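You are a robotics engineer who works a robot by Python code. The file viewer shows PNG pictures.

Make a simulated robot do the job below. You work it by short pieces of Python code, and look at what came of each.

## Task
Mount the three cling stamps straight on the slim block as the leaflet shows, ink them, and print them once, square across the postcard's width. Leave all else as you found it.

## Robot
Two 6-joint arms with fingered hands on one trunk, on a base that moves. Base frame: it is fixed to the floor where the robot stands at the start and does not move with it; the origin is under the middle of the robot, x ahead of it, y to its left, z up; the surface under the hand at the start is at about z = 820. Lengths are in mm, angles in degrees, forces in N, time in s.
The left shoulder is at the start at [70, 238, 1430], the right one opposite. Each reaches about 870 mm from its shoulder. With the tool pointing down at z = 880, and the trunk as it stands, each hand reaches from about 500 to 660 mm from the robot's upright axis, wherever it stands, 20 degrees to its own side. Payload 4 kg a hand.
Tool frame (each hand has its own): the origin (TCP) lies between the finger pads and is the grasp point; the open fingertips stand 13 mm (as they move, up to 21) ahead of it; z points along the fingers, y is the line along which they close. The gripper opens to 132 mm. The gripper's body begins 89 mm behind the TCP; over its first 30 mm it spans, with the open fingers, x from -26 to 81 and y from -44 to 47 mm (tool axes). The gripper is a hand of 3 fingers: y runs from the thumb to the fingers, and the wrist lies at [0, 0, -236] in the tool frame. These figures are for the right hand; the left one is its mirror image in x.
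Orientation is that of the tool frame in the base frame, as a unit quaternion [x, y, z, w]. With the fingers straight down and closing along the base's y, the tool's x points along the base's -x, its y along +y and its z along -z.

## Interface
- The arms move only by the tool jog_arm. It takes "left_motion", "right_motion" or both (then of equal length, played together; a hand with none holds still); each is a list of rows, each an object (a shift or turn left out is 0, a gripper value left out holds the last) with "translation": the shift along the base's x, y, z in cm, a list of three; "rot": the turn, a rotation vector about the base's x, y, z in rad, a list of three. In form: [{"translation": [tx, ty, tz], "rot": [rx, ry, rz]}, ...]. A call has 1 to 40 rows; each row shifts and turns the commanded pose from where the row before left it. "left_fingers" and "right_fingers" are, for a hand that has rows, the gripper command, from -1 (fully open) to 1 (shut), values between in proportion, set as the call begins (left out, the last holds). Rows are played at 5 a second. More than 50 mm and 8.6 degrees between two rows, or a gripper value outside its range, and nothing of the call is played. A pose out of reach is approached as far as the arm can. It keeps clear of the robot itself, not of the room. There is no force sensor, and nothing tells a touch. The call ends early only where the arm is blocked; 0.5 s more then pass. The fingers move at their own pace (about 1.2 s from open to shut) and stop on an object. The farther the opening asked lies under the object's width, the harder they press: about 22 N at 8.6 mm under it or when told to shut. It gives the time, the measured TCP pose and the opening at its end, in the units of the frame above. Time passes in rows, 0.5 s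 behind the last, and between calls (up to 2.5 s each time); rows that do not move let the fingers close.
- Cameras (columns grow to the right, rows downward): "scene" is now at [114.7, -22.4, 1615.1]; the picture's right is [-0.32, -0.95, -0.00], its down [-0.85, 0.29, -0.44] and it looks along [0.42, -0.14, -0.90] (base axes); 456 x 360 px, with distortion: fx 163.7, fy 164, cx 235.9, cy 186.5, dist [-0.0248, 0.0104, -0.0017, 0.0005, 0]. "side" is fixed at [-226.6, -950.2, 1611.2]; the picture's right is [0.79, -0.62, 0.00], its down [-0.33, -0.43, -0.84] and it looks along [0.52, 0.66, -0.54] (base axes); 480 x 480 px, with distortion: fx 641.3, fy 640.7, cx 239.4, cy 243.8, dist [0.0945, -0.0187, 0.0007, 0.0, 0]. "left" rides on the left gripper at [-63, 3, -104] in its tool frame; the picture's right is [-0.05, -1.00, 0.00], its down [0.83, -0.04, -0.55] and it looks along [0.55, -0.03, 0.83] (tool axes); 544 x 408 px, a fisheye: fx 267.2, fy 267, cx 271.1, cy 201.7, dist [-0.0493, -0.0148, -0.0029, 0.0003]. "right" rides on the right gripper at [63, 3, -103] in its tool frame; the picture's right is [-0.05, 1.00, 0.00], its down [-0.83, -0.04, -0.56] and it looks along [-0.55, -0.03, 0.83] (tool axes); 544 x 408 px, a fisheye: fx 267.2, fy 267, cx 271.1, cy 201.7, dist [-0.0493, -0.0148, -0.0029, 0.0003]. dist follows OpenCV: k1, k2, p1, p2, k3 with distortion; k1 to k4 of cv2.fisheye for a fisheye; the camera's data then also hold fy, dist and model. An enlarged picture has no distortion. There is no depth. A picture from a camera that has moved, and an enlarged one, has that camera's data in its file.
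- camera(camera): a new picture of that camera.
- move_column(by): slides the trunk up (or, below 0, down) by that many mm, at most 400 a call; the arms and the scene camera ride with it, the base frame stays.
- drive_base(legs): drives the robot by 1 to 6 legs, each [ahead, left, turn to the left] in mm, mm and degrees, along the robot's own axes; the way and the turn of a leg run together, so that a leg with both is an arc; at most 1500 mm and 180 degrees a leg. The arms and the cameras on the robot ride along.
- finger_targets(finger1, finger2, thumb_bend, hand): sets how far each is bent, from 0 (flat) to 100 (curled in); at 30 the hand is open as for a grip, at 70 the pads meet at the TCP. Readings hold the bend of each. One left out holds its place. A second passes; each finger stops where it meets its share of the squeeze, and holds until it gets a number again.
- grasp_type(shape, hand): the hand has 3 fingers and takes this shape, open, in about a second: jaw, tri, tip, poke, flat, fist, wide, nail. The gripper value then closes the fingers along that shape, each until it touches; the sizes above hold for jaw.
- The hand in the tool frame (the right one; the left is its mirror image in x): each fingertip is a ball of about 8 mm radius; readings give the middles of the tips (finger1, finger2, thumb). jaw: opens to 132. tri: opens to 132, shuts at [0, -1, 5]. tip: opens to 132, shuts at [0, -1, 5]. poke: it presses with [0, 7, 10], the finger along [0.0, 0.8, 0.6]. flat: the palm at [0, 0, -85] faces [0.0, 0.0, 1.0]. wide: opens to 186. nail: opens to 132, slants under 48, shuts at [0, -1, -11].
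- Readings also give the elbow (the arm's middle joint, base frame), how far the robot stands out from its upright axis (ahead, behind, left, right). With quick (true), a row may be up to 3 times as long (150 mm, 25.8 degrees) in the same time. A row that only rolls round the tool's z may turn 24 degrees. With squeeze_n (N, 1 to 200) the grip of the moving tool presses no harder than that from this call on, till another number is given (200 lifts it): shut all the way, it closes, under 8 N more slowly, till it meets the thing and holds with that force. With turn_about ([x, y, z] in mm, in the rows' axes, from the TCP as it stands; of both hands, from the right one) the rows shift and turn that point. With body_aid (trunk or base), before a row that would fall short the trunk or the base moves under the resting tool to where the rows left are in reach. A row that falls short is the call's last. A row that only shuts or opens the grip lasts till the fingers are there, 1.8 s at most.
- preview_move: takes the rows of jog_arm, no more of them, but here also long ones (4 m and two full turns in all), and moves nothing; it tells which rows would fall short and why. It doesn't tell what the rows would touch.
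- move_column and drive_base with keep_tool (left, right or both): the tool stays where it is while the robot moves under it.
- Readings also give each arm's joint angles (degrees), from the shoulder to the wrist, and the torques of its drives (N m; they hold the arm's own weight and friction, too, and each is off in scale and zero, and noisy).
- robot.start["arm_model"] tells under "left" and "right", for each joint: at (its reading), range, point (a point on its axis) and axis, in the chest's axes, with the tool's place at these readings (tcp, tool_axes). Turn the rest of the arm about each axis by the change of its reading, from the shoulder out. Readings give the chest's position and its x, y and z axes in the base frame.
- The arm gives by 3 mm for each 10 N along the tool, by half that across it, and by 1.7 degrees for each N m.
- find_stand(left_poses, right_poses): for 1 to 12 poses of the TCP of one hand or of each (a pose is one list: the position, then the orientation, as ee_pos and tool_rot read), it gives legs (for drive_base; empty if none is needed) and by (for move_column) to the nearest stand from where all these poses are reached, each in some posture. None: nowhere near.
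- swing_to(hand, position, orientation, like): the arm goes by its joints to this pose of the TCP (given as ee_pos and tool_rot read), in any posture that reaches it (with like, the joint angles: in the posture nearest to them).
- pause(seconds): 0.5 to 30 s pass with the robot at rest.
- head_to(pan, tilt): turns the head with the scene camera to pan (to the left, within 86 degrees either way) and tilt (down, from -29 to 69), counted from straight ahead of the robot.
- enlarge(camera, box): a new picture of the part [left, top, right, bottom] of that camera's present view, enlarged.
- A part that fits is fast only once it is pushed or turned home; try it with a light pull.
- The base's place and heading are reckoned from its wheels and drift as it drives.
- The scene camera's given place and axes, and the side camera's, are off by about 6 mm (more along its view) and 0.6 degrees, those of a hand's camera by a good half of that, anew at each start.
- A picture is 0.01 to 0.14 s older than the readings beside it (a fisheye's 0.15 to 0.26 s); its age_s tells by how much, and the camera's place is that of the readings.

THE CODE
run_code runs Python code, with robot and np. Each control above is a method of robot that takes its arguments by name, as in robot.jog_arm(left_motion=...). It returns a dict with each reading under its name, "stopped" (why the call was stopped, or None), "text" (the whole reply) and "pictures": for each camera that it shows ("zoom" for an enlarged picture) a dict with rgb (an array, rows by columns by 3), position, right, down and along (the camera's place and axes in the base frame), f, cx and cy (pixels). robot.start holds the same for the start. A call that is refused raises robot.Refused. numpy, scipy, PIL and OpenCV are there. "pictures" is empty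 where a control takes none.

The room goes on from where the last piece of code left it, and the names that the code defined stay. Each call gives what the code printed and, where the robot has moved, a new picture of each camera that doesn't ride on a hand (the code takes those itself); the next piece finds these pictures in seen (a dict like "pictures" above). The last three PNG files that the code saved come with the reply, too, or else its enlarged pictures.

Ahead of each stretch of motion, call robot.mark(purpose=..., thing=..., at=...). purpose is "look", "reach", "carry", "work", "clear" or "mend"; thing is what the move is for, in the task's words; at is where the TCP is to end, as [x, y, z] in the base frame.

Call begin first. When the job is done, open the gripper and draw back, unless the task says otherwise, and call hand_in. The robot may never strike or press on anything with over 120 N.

Request:
begin()

```text
The code runs in /workdir/runs/start0.
time_s: 0.0
left_ee_pos: [544.7, 236.1, 904.3]
left_tool_rot: [0.001, 1.0, 0.001, 0.0]
left_width: 131.8
left_shape: jaw
left_bend: [30.0, 30.0, 30.0]
left_fingertips: [[-11.2, 73.9, 4.8], [12.0, 73.7, 4.7], [0.1, -74.6, 4.1]]
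left_joint angles: [23.5, 0.0, 0.0, 70.8, -0.1, -94.3, 89.9]
left_joint torques: [11.14, 0.3, 1.06, 5.34, -0.23, -0.04, -0.09]
left_elbow: [224.1, 234.4, 1146.2]
right_ee_pos: [368.5, -454.3, 999.8]
right_tool_rot: [-0.001, 1.0, 0.002, -0.001]
right_width: 131.8
right_shape: jaw
right_bend: [30.0, 30.0, 30.0]
right_fingertips: [[11.9, 74.4, 5.1], [-11.6, 73.9, 5.0], [-0.5, -75.1, 4.0]]
right_joint angles: [-15.5, 64.0, 0.0, 110.1, 60.5, -83.9, -71.9]
right_joint torques: [6.4, 9.97, 1.05, 3.64, 0.04, -0.06, 0.01]
right_elbow: [59.6, -525.6, 1283.4]
trunk travel left (down, up): [-875.0, 65.0]
robot x, y, heading: [4.6, 0.7, 0.3]
stands out: [632.0, 235.0, 320.0, 602.0]
chest position: [2.3, -1.8, 1429.8]
chest axes: [[1.0, 0.0, -0.0021], [0.0, 1.0, 0.001], [0.0021, -0.001, 1.0]]
head pan, tilt: [-18.7, 63.8]
at 0 s; pictures: scene, side
```

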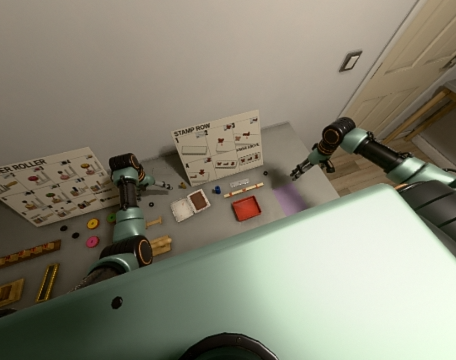

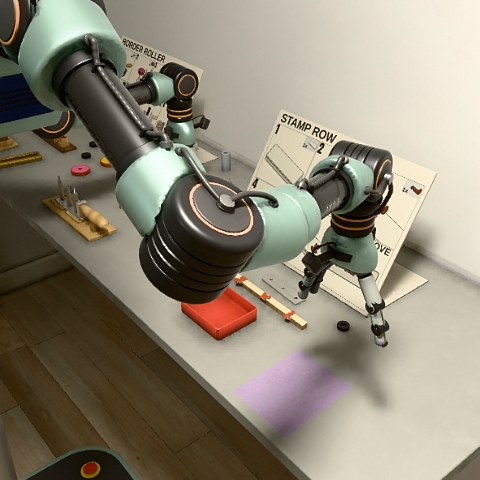

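```python
from PIL import Image
import cv2, json
print(robot.start.keys())
def save(p,name,scale=1):
    im=Image.fromarray(np.asarray(p['rgb']).astype(np.uint8))
    if scale!=1: im=im.resize((int(im.width*scale),int(im.height*scale)),Image.LANCZOS)
    im.save(name)
def info(p): print({k:(np.round(v,3).tolist() if k!='rgb' and not isinstance(v,str) else (v if isinstance(v,str) else np.shape(v))) for k,v in p.items()})
r=robot.enlarge(camera='scene',box=[168,105,268,190]); z1=r['pictures']['zoom']; info(z1); save(z1,'a.png')
r=robot.enlarge(camera='scene',box=[160,165,310,240]); z2=r['pictures']['zoom']; info(z2); save(z2,'b.png')
r=robot.enlarge(camera='side',box=[170,250,370,450]); z3=r['pictures']['zoom']; info(z3); save(z3,'c.png')
print(r['text'])
```

```text
dict_keys(['stopped', 'text', 'time_s', 'left_ee_pos', 'left_tool_rot', 'left_width', 'left_shape', 'left_bend', 'left_fingertips', 'left_joint angles', 'left_joint torques', 'left_elbow', 'right_ee_pos', 'right_tool_rot', 'right_width', 'right_shape', 'right_bend', 'right_fingertips', 'right_joint angles', 'right_joint torques', 'right_elbow', 'trunk travel left (down, up)', 'robot x, y, heading', 'stands out', 'chest position', 'chest axes', 'head pan, tilt', 'pictures', 'arm_model'])
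{'position': [114.7, -22.4, 1615.1], 'right': [-0.321, -0.947, -0.0], 'down': [-0.85, 0.289, -0.44], 'along': [0.417, -0.141, -0.898], 'f': 689.9, 'cx': 304.2, 'cy': 344.6, 'age_s': 0.102, 'rgb': (360, 456, 3)}
{'position': [114.7, -22.4, 1615.1], 'right': [-0.321, -0.947, -0.0], 'down': [-0.85, 0.289, -0.44], 'along': [0.417, -0.141, -0.898], 'f': 493.8, 'cx': 230.9, 'cy': 130.9, 'age_s': 0.102, 'rgb': (360, 456, 3)}
{'position': [-226.6, -950.2, 1611.2], 'right': [0.787, -0.617, 0.0], 'down': [-0.334, -0.425, -0.841], 'along': [0.52, 0.662, -0.54], 'f': 1543.3, 'cx': 166.8, 'cy': -13.4, 'age_s': 0.112, 'rgb': (480, 480, 3)}
2.41 times; it has an f, cx and cy of its own
at 0 s; pictures: a.png, b.png, c.png
```

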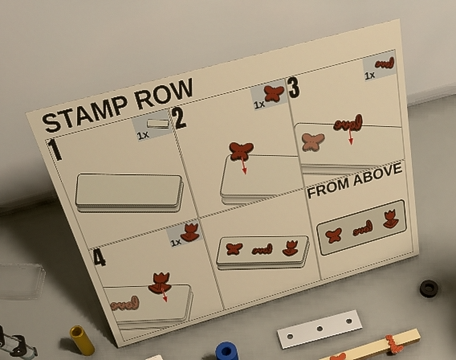

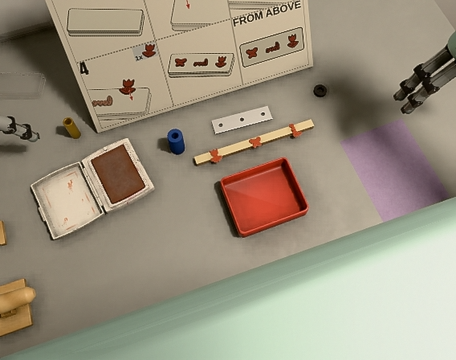

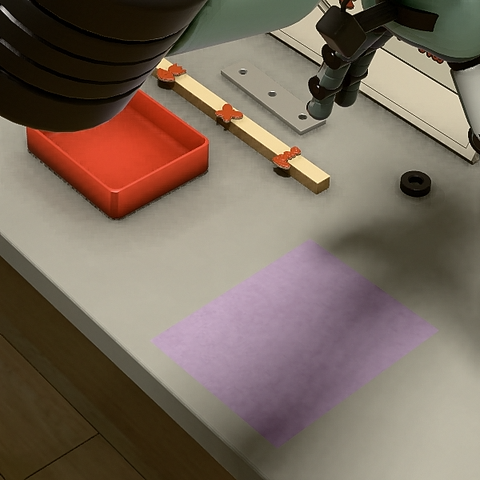

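```python
def zoom(cam,box,name=None,scale=2):
    r=robot.enlarge(camera=cam,box=box); p=r['pictures']['zoom']
    if name: save(p,name,scale)
    return p
z1=zoom('scene',[200,130,276,190],'a.png')
z2=zoom('scene',[205,165,281,225],'b.png')
z3=zoom('scene',[120,150,196,210],'c.png')
```

```text
at 0 s; pictures: a.png, b.png, c.png
```

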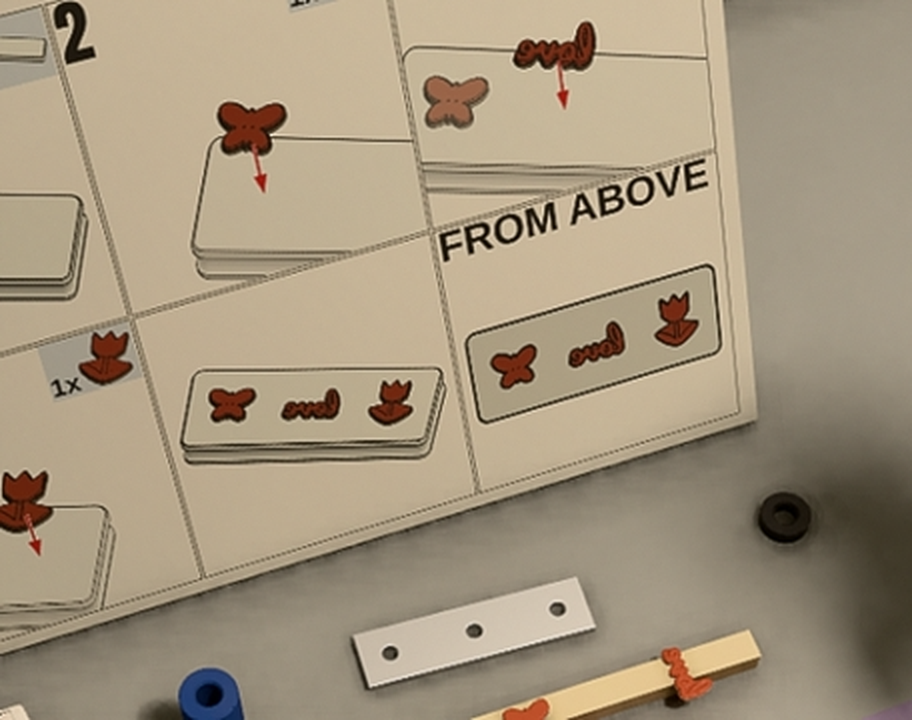

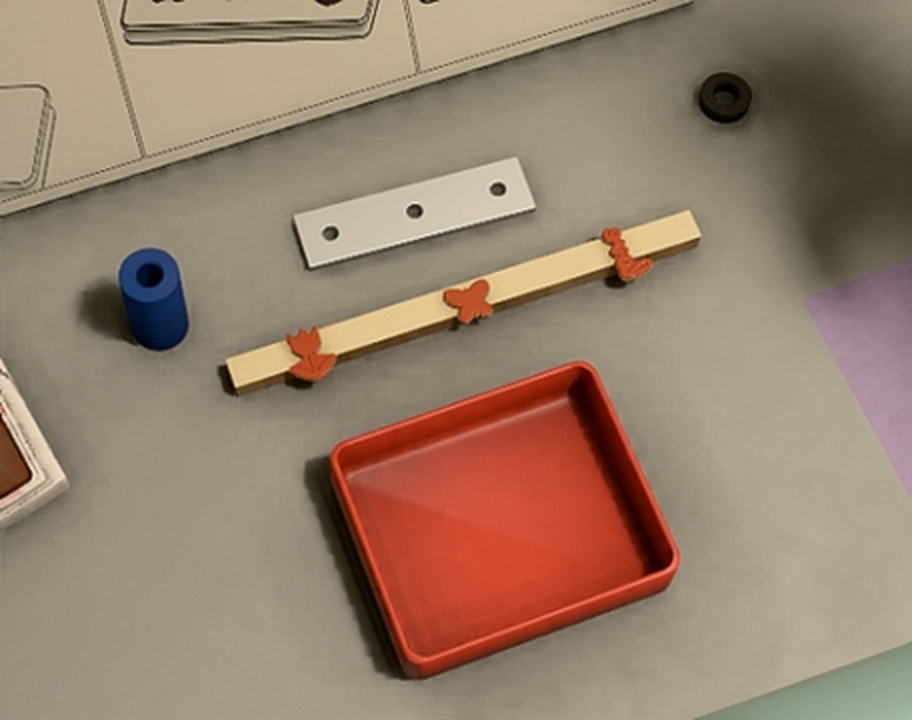

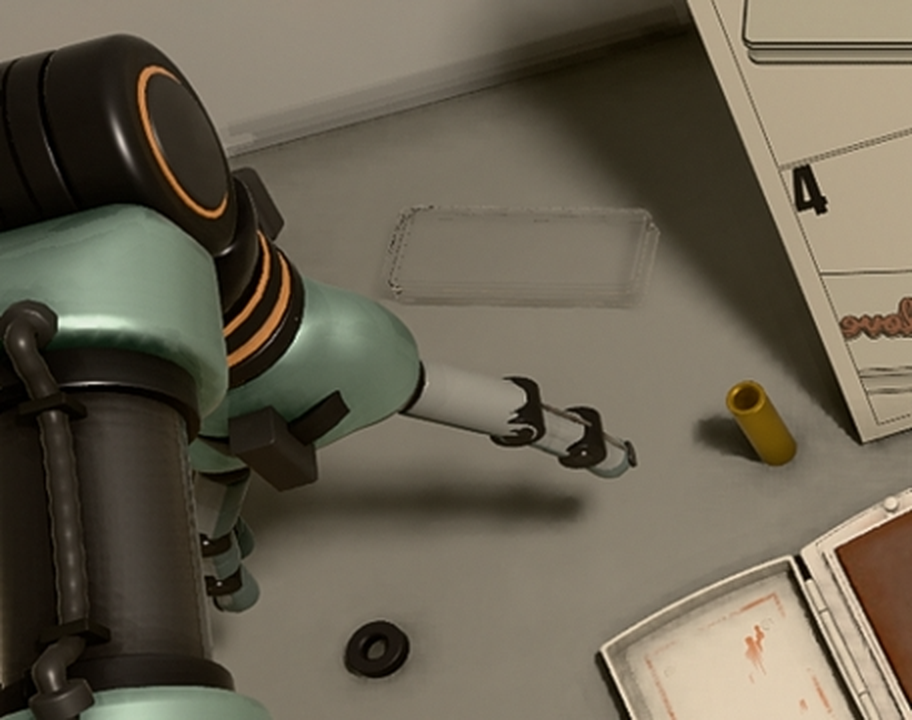

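```python
def cam(c,name=None,scale=2):
    r=robot.camera(camera=c); p=r['pictures'][c]
    if name: save(p,name,scale)
    return p
pl=cam('left','a.png'); pr=cam('right','b.png'); info(pl); info(pr)
z3=zoom('scene',[0,130,228,310],'c.png')
```

```text
{'position': [608.0, 239.5, 1007.6], 'right': [0.05, -0.999, -0.003], 'down': [-0.831, -0.043, 0.554], 'along': [-0.554, -0.026, -0.832], 'f': 267.2, 'cx': 271.1, 'cy': 201.7, 'fy': 267.0, 'dist': [-0.049, -0.015, -0.003, 0.0], 'model': 'fisheye', 'age_s': 0.222, 'rgb': (408, 544, 3)}
{'position': [305.6, -451.7, 1102.5], 'right': [0.052, 0.999, 0.0], 'down': [0.831, -0.043, 0.554], 'along': [0.553, -0.028, -0.832], 'f': 267.2, 'cx': 271.1, 'cy': 201.7, 'fy': 267.0, 'dist': [-0.049, -0.015, -0.003, 0.0], 'model': 'fisheye', 'age_s': 0.236, 'rgb': (408, 544, 3)}
at 0 s; pictures: a.png, b.png, c.png
```

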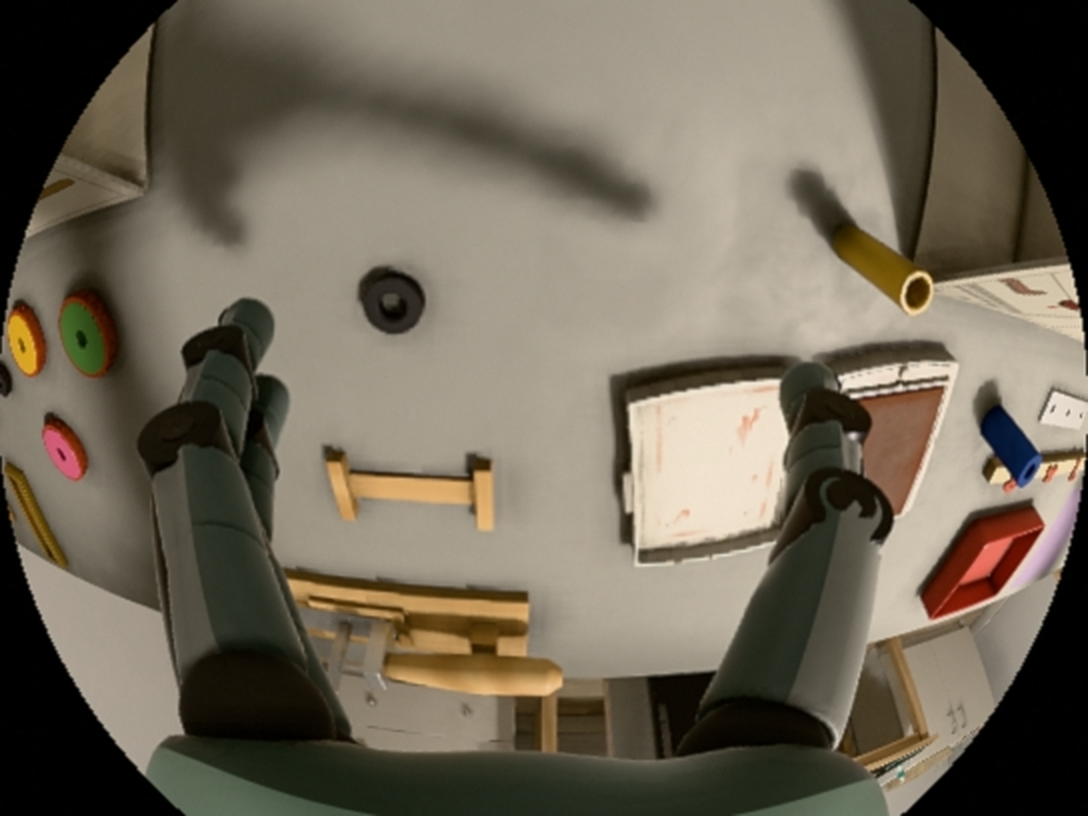

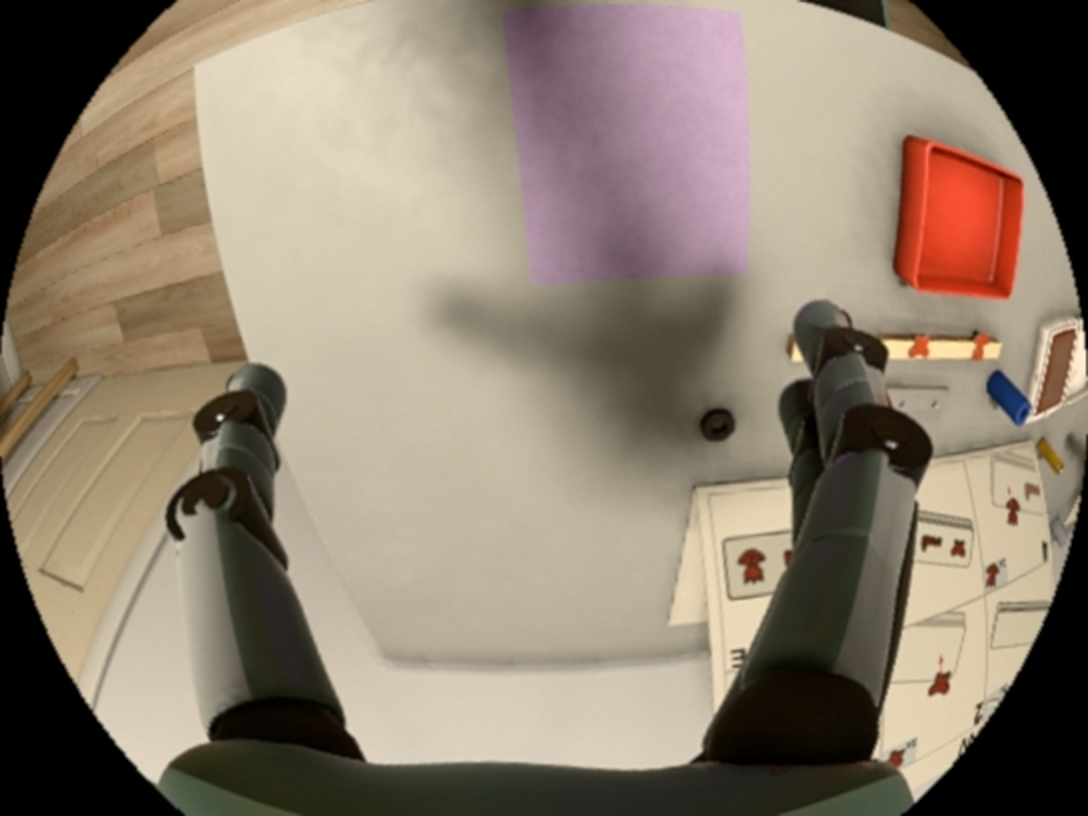

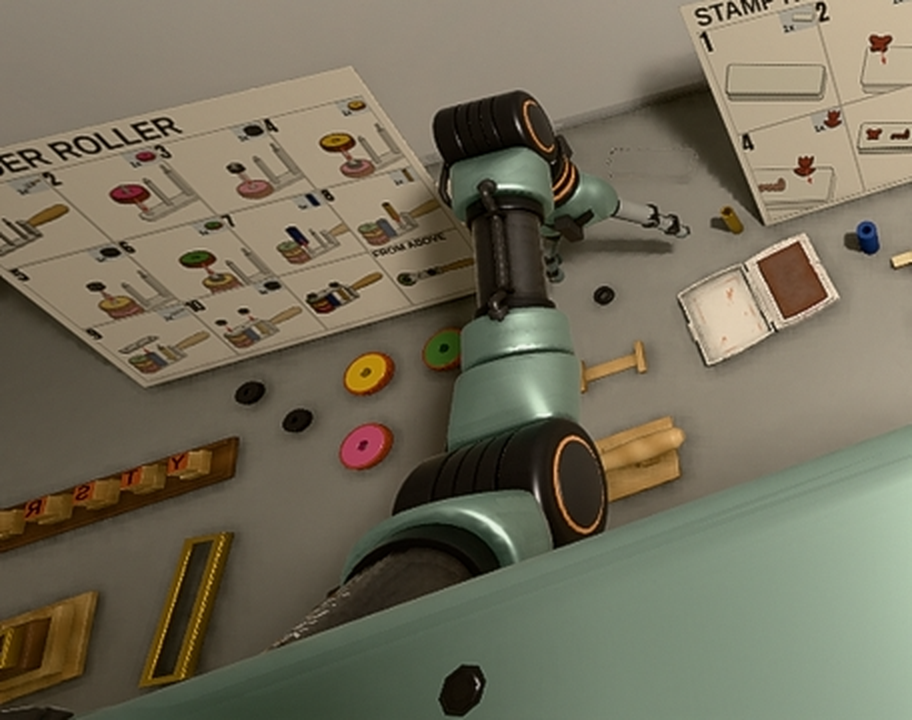

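```python
from scipy.spatial.transform import Rotation as Rot
def axes(p): return np.array([p['right'],p['down'],p['along']],float)
def proj(p,X):
    X=np.atleast_2d(np.asarray(X,float)); c=(X-np.array(p['position']))@axes(p).T
    fx=p['f']; fy=p.get('fy',fx); d=p.get('dist'); m=p.get('model')
    if d is None:
        u=c[:,0]/c[:,2]; v=c[:,1]/c[:,2]
    elif m=='fisheye':
        r=np.hypot(c[:,0],c[:,1]); th=np.arctan2(r,c[:,2])
        td=th*(1+d[0]*th**2+d[1]*th**4+d[2]*th**6+d[3]*th**8)
        u=td*c[:,0]/np.maximum(r,1e-9); v=td*c[:,1]/np.maximum(r,1e-9)
    else:
        x=c[:,0]/c[:,2]; y=c[:,1]/c[:,2]; r2=x*x+y*y
        k=1+d[0]*r2+d[1]*r2**2+d[4]*r2**3
        u=x*k+2*d[2]*x*y+d[3]*(r2+2*x*x); v=y*k+d[2]*(r2+2*y*y)+2*d[3]*x*y
    return np.stack([fx*u+p['cx'],fy*v+p['cy']],1)
def ray(p,uv):
    fx=p['f']; fy=p.get('fy',fx); d=p.get('dist'); m=p.get('model')
    x=(uv[0]-p['cx'])/fx; y=(uv[1]-p['cy'])/fy
    if d is None: c=np.array([x,y,1.])
    elif m=='fisheye':
        td=np.hypot(x,y); th=td
        for i in range(30): th=td/(1+d[0]*th**2+d[1]*th**4+d[2]*th**6+d[3]*th**8)
        c=np.array([np.sin(th)*x/max(td,1e-9),np.sin(th)*y/max(td,1e-9),np.cos(th)])
    else:
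        K=np.array([[fx,0,p['cx']],[0,fy,p['cy']],[0,0,1]])
        q=cv2.undistortPoints(np.array([[uv]],float),K,np.array(d,float))[0,0]; c=np.array([q[0],q[1],1.])
    w=c@axes(p); return np.array(p['position'],float),w/np.linalg.norm(w)
def onz(p,uv,z):
    o,w=ray(p,uv); return o+w*(z-o[2])/w[2]
def tri(obs):
    A=np.zeros((3,3));b=np.zeros(3);R=[]
    for p,uv in obs:
        o,w=ray(p,uv); M=np.eye(3)-np.outer(w,w); A+=M;b+=M@o;R.append((o,M))
    X=np.linalg.solve(A,b); return X,[round(float(np.linalg.norm(M@(X-o))),2) for o,M in R]
def ortho(p,x0,x1,y0,y1,z,s=4,grid=10,name=None):
    # picture up = +x, picture left = +y
    H=int((x1-x0)*s);W=int((y1-y0)*s)
    xs=x1-(np.arange(H)+.5)/s; ys=y1-(np.arange(W)+.5)/s
    XX,YY=np.meshgrid(xs,ys,indexing='ij')
    uv=proj(p,np.stack([XX.ravel(),YY.ravel(),np.full(XX.size,z)],1)).astype(np.float32)
    im=cv2.remap(np.asarray(p['rgb']).astype(np.uint8),uv[:,0].reshape(H,W),uv[:,1].reshape(H,W),cv2.INTER_CUBIC)
    if grid:
        for x in np.arange(np.ceil(x0/grid)*grid,x1,grid):
            r=int((x1-x)*s); cv2.line(im,(0,r),(8,r),(0,255,255),1); cv2.putText(im,str(int(x)),(10,r+4),0,0.38,(0,255,255),1)
        for y in np.arange(np.ceil(y0/grid)*grid,y1,grid):
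            c=int((y1-y)*s); cv2.line(im,(c,0),(c,8),(0,255,255),1); cv2.putText(im,str(int(y)),(c-12,20),0,0.38,(0,255,255),1)
    if name: Image.fromarray(im).save(name)
    return im
ps=cam('scene'); pd=cam('side')
zs=zoom('scene',[130,140,320,290])
ortho(zs,200,800,-550,350,820,s=1.3,grid=50,name='a.png')
ortho(pd,200,800,-550,350,820,s=1.3,grid=50,name='b.png')
ortho(pr,200,800,-550,350,820,s=1.3,grid=50,name='c.png')
print(json.dumps(robot.start['arm_model'],default=lambda x:np.asarray(x).tolist()))
```

```text
{"left": {"at": [23.53, -0.04, 0.0, 70.83, -0.06, -94.31, 89.93], "range": [[-66.0, 170.0], [-23.0, 147.0], [0.0, 0.0], [2.0, 144.0], [-164.0, 164.0], [-115.0, 115.0], [-172.0, 172.0]], "point": [[67.0, 169.3, 0.4], [67.0, 239.1, 0.3], [105.6, 238.9, -87.7], [223.0, 238.6, -281.3], [326.0, 238.5, -303.2], [539.8, 238.5, -286.4], [540.0, 238.5, -341.4]], "axis": [[0.0, -1.0, 0.001], [0.916, 0.0004, 0.4012], [0.0, 0.0, 0.0], [-0.0003, -1.0, 0.0016], [-0.9969, 0.0001, -0.0782], [-0.0002, -1.0, 0.0006], [-0.0031, 0.0006, 1.0]], "slides": [false, false, false, false, false, false, false], "tcp": [540.6, 238.4, -522.8], "tool_axes": [[-1.0, 0.0015, -0.0031], [0.0015, 1.0, -0.0006], [0.0031, -0.0006, -1.0]]}, "right": {"at": [-15.51, 63.96, 0.0, 110.12, 60.52, -83.88, -71.89], "range": [[-66.0, 170.0], [-23.0, 147.0], [0.0, 0.0], [2.0, 144.0], [-164.0, 164.0], [-115.0, 115.0], [-172.0, 172.0]], "point": [[67.0, -166.4, 0.7], [67.0, -236.2, 0.8], [55.8, -322.7, -39.8], [58.5, -524.4, -142.5], [160.6, -518.5, -167.6], [363.4, -452.2, -189.9], [363.6, -452.2, -244.9]], "axis": [[0.0, -1.0, 0.001], [-0.9641, 0.0003, 0.2654], [0.0, 0.0, 0.0], [0.2384, -0.4381, 0.8667], [0.9454, 0.3089, -0.1039], [0.3108, -0.9505, 0.0018], [0.0031, -0.0009, -1.0]], "slides": [false, false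, false, false, false, false, false], "tcp": [364.1, -452.4, -426.2], "tool_axes": [[-1.0, 0.0001, -0.0031], [0.0001, 1.0, -0.0009], [0.0031, -0.0009, -1.0]]}}
at 0 s; pictures: a.png, b.png, c.png
```

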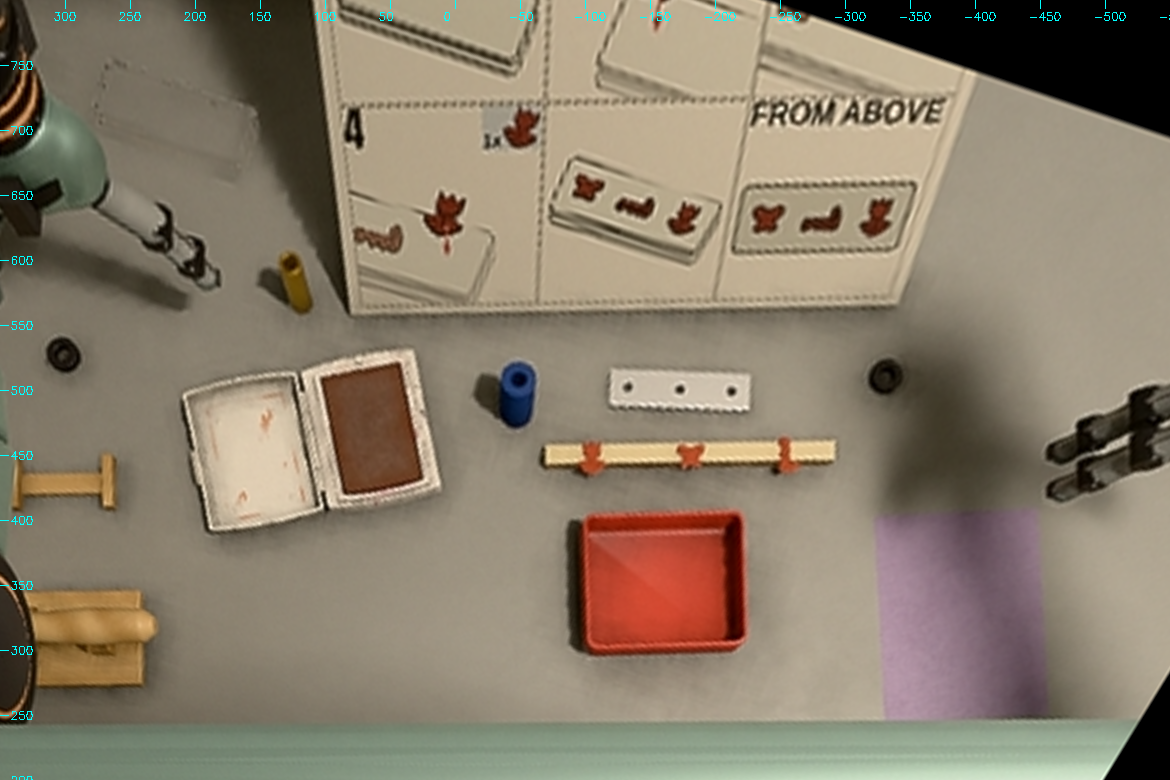

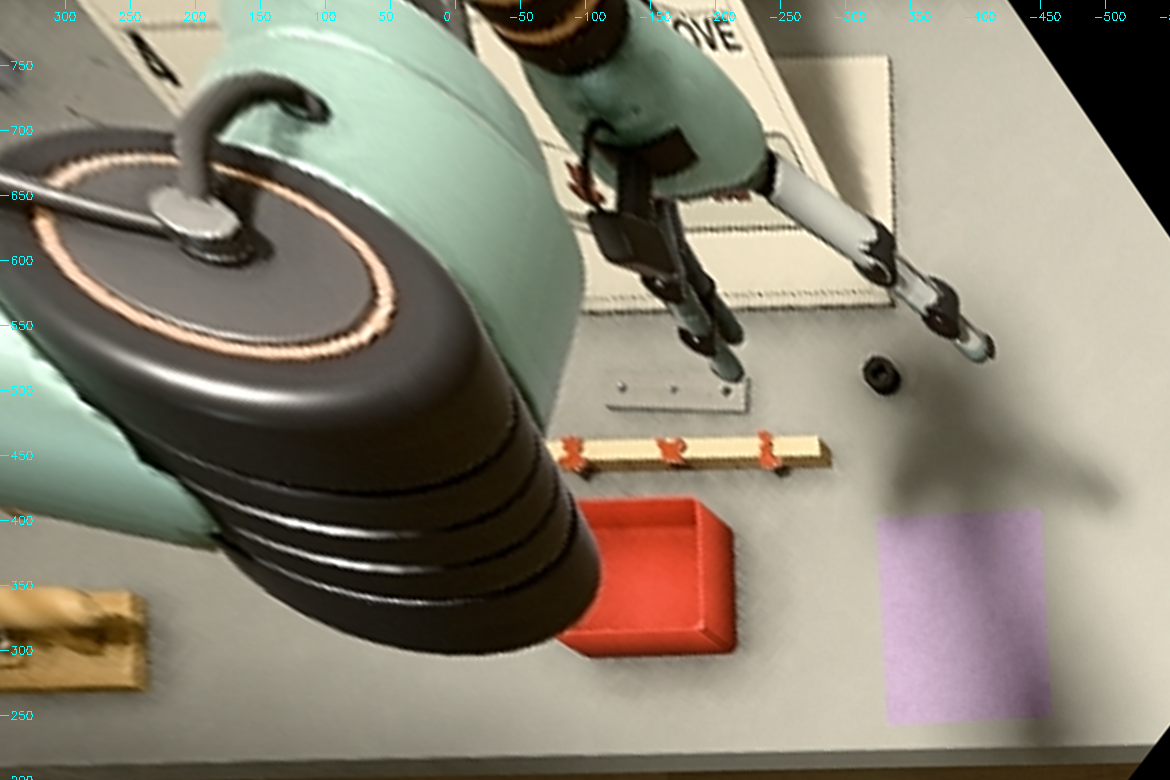

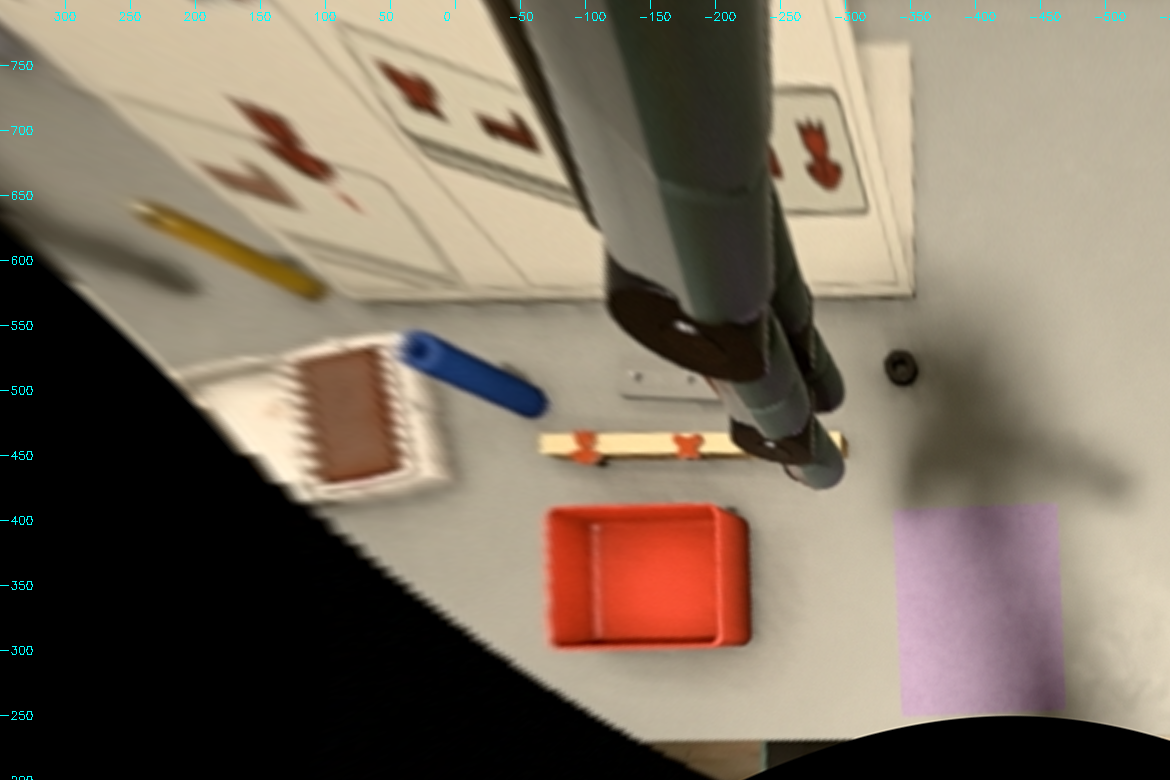

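```python
za=zoom('side',[230,268,310,348],'a.png')
zb=zoom('side',[170,130,250,210],'b.png')
zc=zoom('right',[420,140,510,208],'c.png')
```

```text
at 0 s; pictures: a.png, b.png, c.png
```

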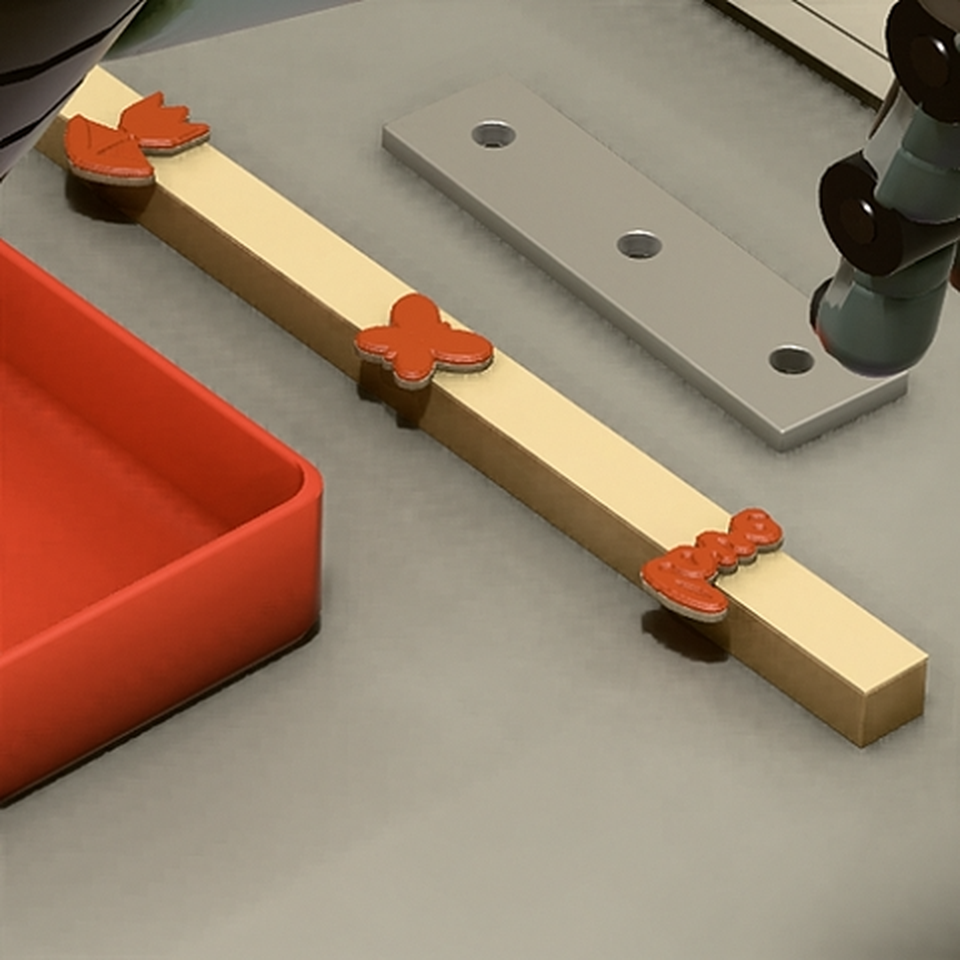

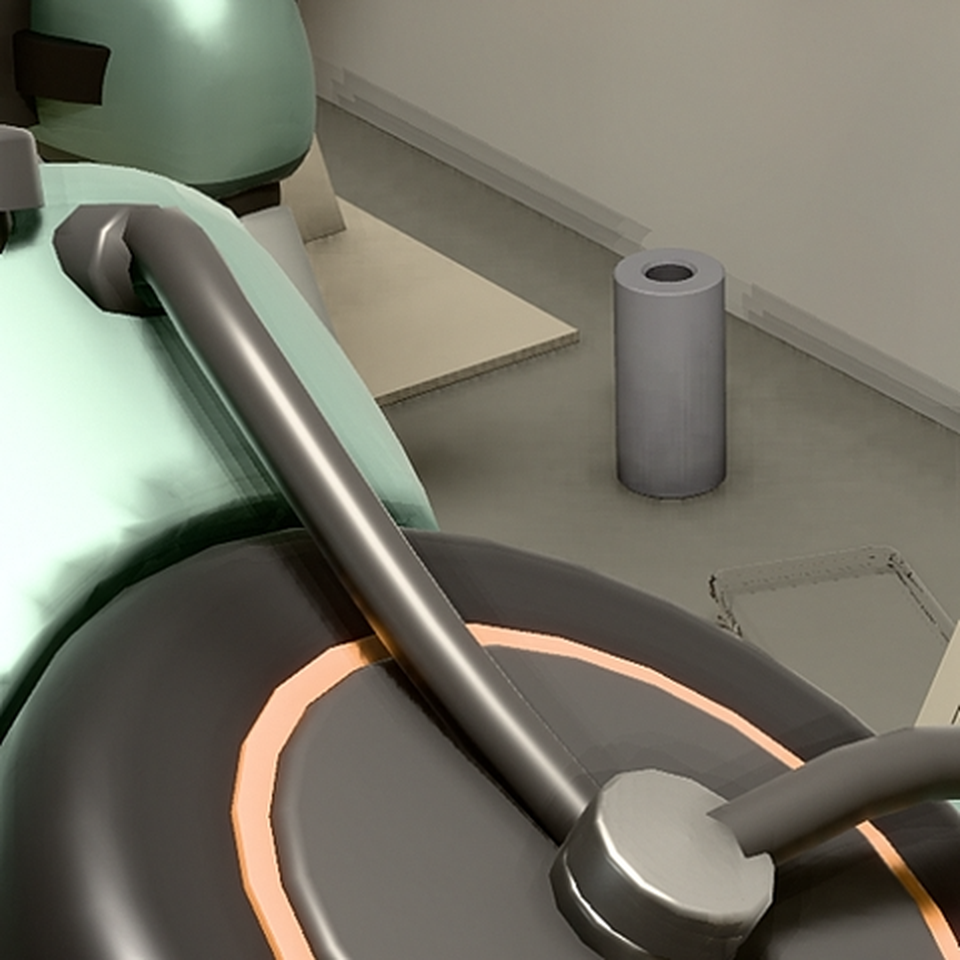

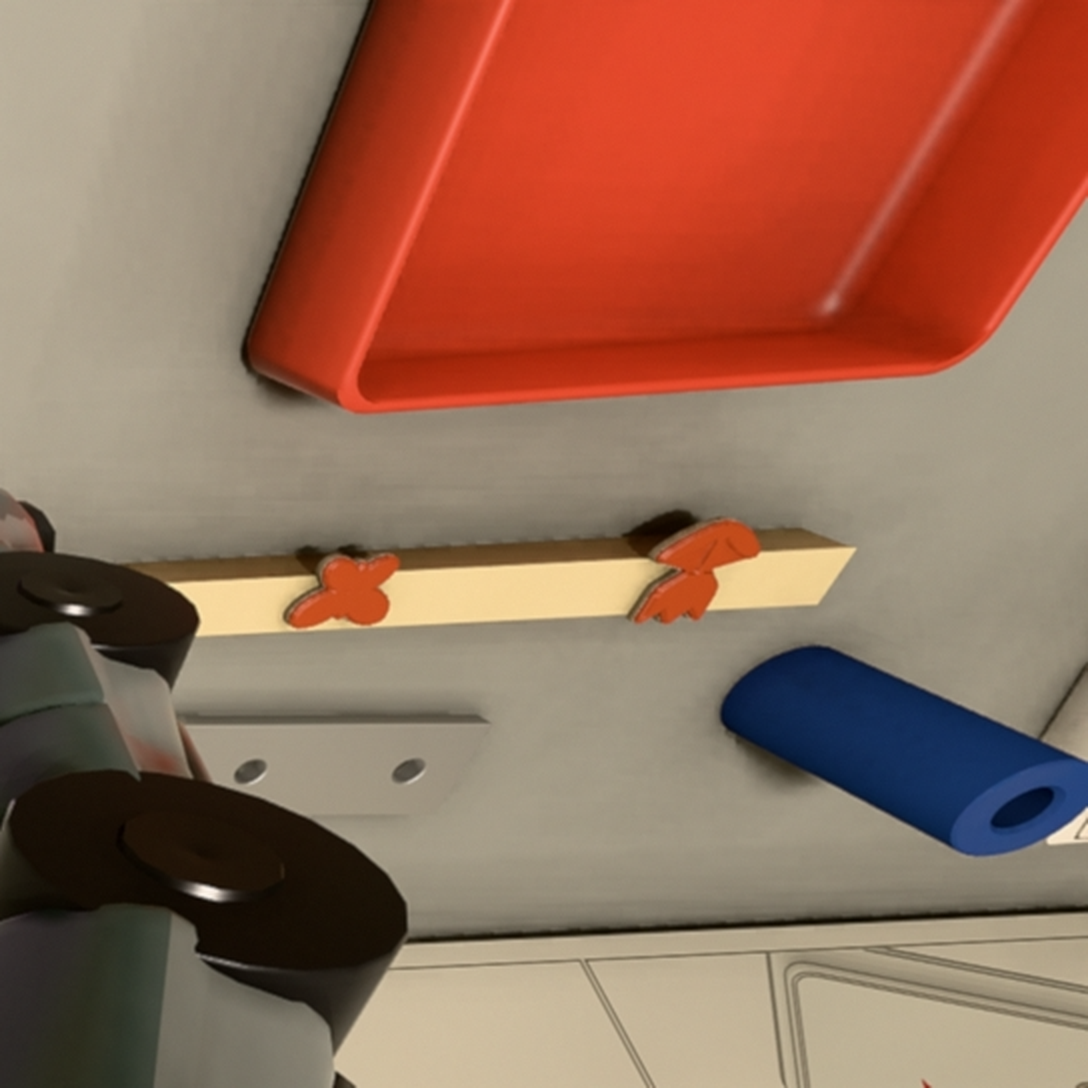

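```python
zL=zoom('scene',[165,105,275,192],'a.png')
zLs=zoom('side',[240,100,440,300],'b.png')
zF=zoom('scene',[232,142,270,172],'c.png')
```

```text
at 0 s; pictures: a.png, b.png, c.png
```

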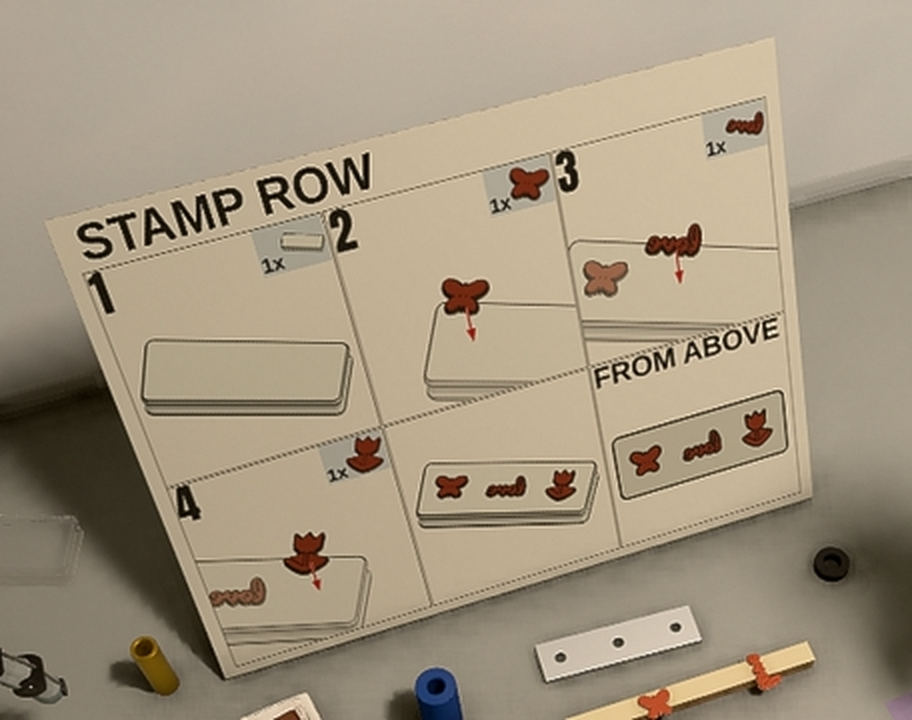

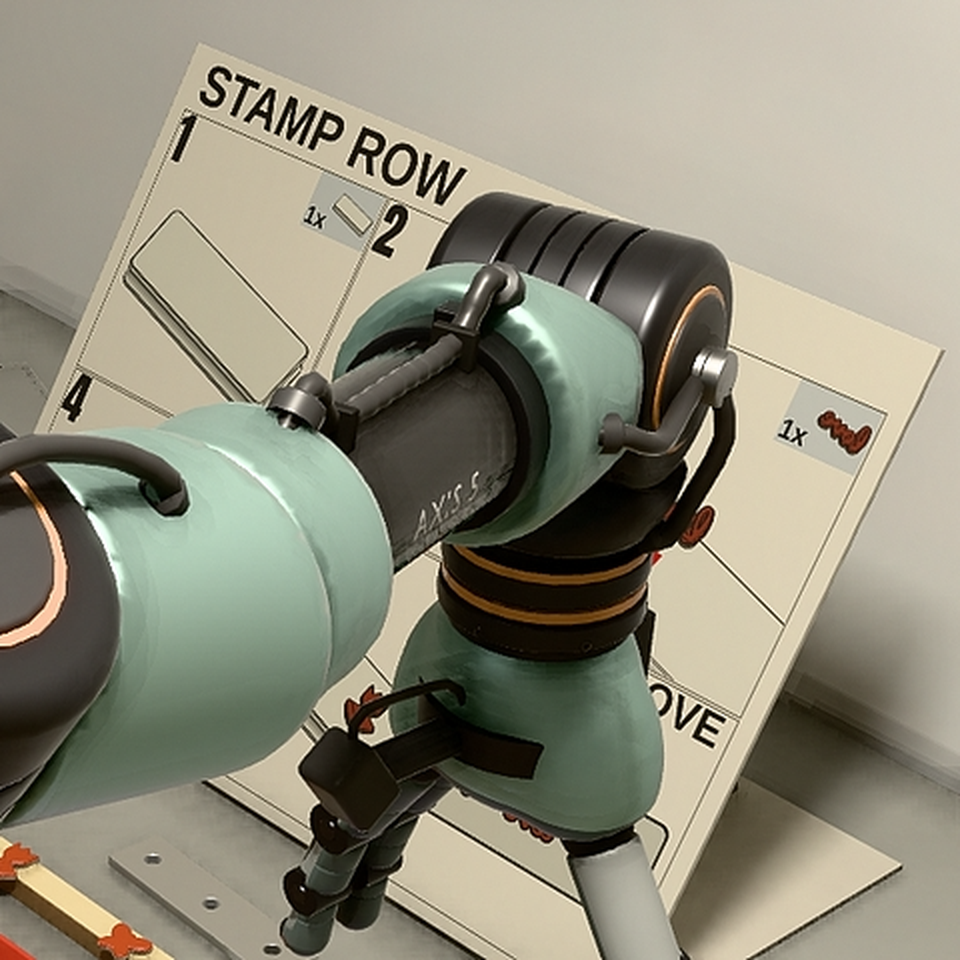

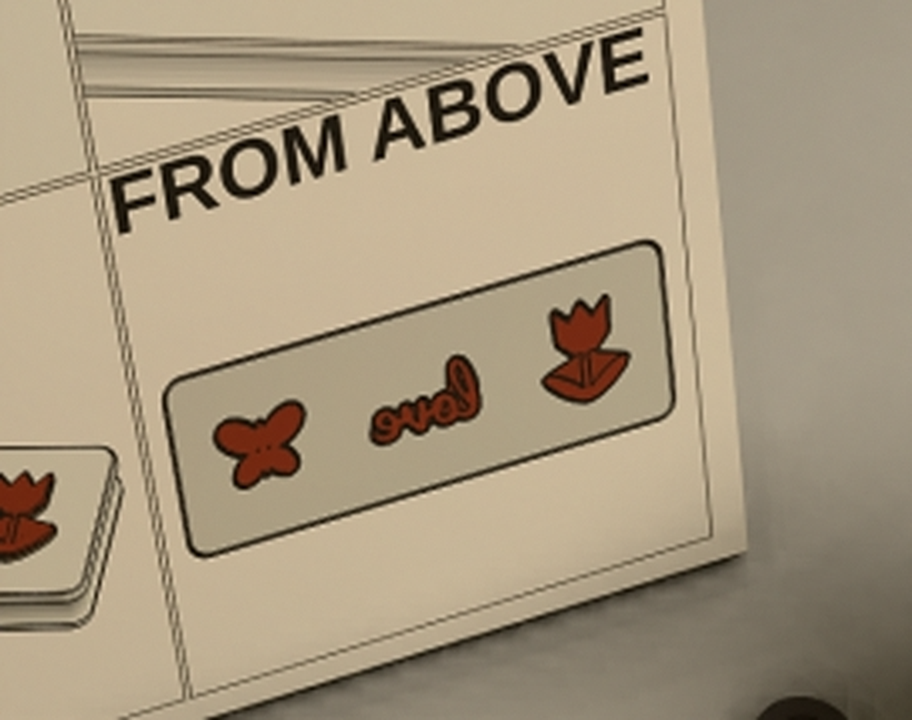

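```python
from scipy.optimize import least_squares
def h(u,v,s=2): return ((u+.5)/s-.5,(v+.5)/s-.5)
TL=tri([(zL,h(45,221)),(zLs,h(197,46))]); TR=tri([(zL,h(774,39)),(zLs,h(938,352))])
BL=onz(zL,h(224,679),820); BR=onz(zL,h(812,498),820)
print(TL,TR,BL,BR)
# rectangle fit from the scene view only
pts=np.array([h(45,221),h(774,39),h(812,498),h(224,679)])
def rect(x):
    o=np.array([x[0],x[1],821.]); u=np.array([np.sin(x[2]),-np.cos(x[2]),0]); n=np.array([np.cos(x[2]),np.sin(x[2]),0])
    v=n*np.sin(x[3])+np.array([0,0,1])*np.cos(x[3])
    return o,u,v,np.array([o+v*x[5],o+v*x[5]+u*x[4],o+u*x[4],o])
s=least_squares(lambda x:(proj(zL,rect(x)[3])-pts).ravel(),[560,80,0,0.4,420,300]); print(s.x,np.degrees(s.x[2:4]),s.fun)
o,u,v,C=rect(s.x); print(C)
def unwarp(p,o,u,v,a0,a1,b0,b1,sc):
    A,B=np.meshgrid(a0+(np.arange(int((a1-a0)*sc))+.5)/sc,b1-(np.arange(int((b1-b0)*sc))+.5)/sc)
    uv=proj(p,o+A.reshape(-1,1)*u+B.reshape(-1,1)*v).astype(np.float32)
    return cv2.remap(np.asarray(p['rgb']).astype(np.uint8),uv[:,0].reshape(A.shape),uv[:,1].reshape(A.shape),cv2.INTER_CUBIC)
leaf=unwarp(zF,o,u,v,270,420,35,105,8); Image.fromarray(leaf).save('a.png')
Image.fromarray(unwarp(zL,o,u,v,0,420,0,300,2.5)).save('b.png')
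zB=zoom('scene',[146,155,184,185]); ortho(zB,640,780,130,300,820,s=6,grid=10,name='c.png')
```

```text
(array([ 700.9242662 ,   80.06705769, 1083.99145073]), [2.12, 2.12]) (array([ 710.43020765, -336.24929571, 1082.85345028]), [0.06, 0.06]) [556.77105265  80.6827272  820.        ] [ 563.25281722 -339.8943487   820.        ]
[5.56958870e+02 7.94982792e+01 1.22621655e-02 5.32014099e-01
 4.19397128e+02 2.99953160e+02] [ 0.70257033 30.48216253] [-0.65149466  0.14447208 -0.20881562  0.13364037  0.39732904  0.33145015
  0.6720175  -0.64083322]
[[ 709.10469863   81.36400999 1079.49577187]
 [ 714.24728672 -338.00158776 1079.49577187]
 [ 562.10145824 -339.8673186   821.        ]
 [ 556.95887014   79.49827916  821.        ]]
at 0 s; pictures: a.png, b.png, c.png
```

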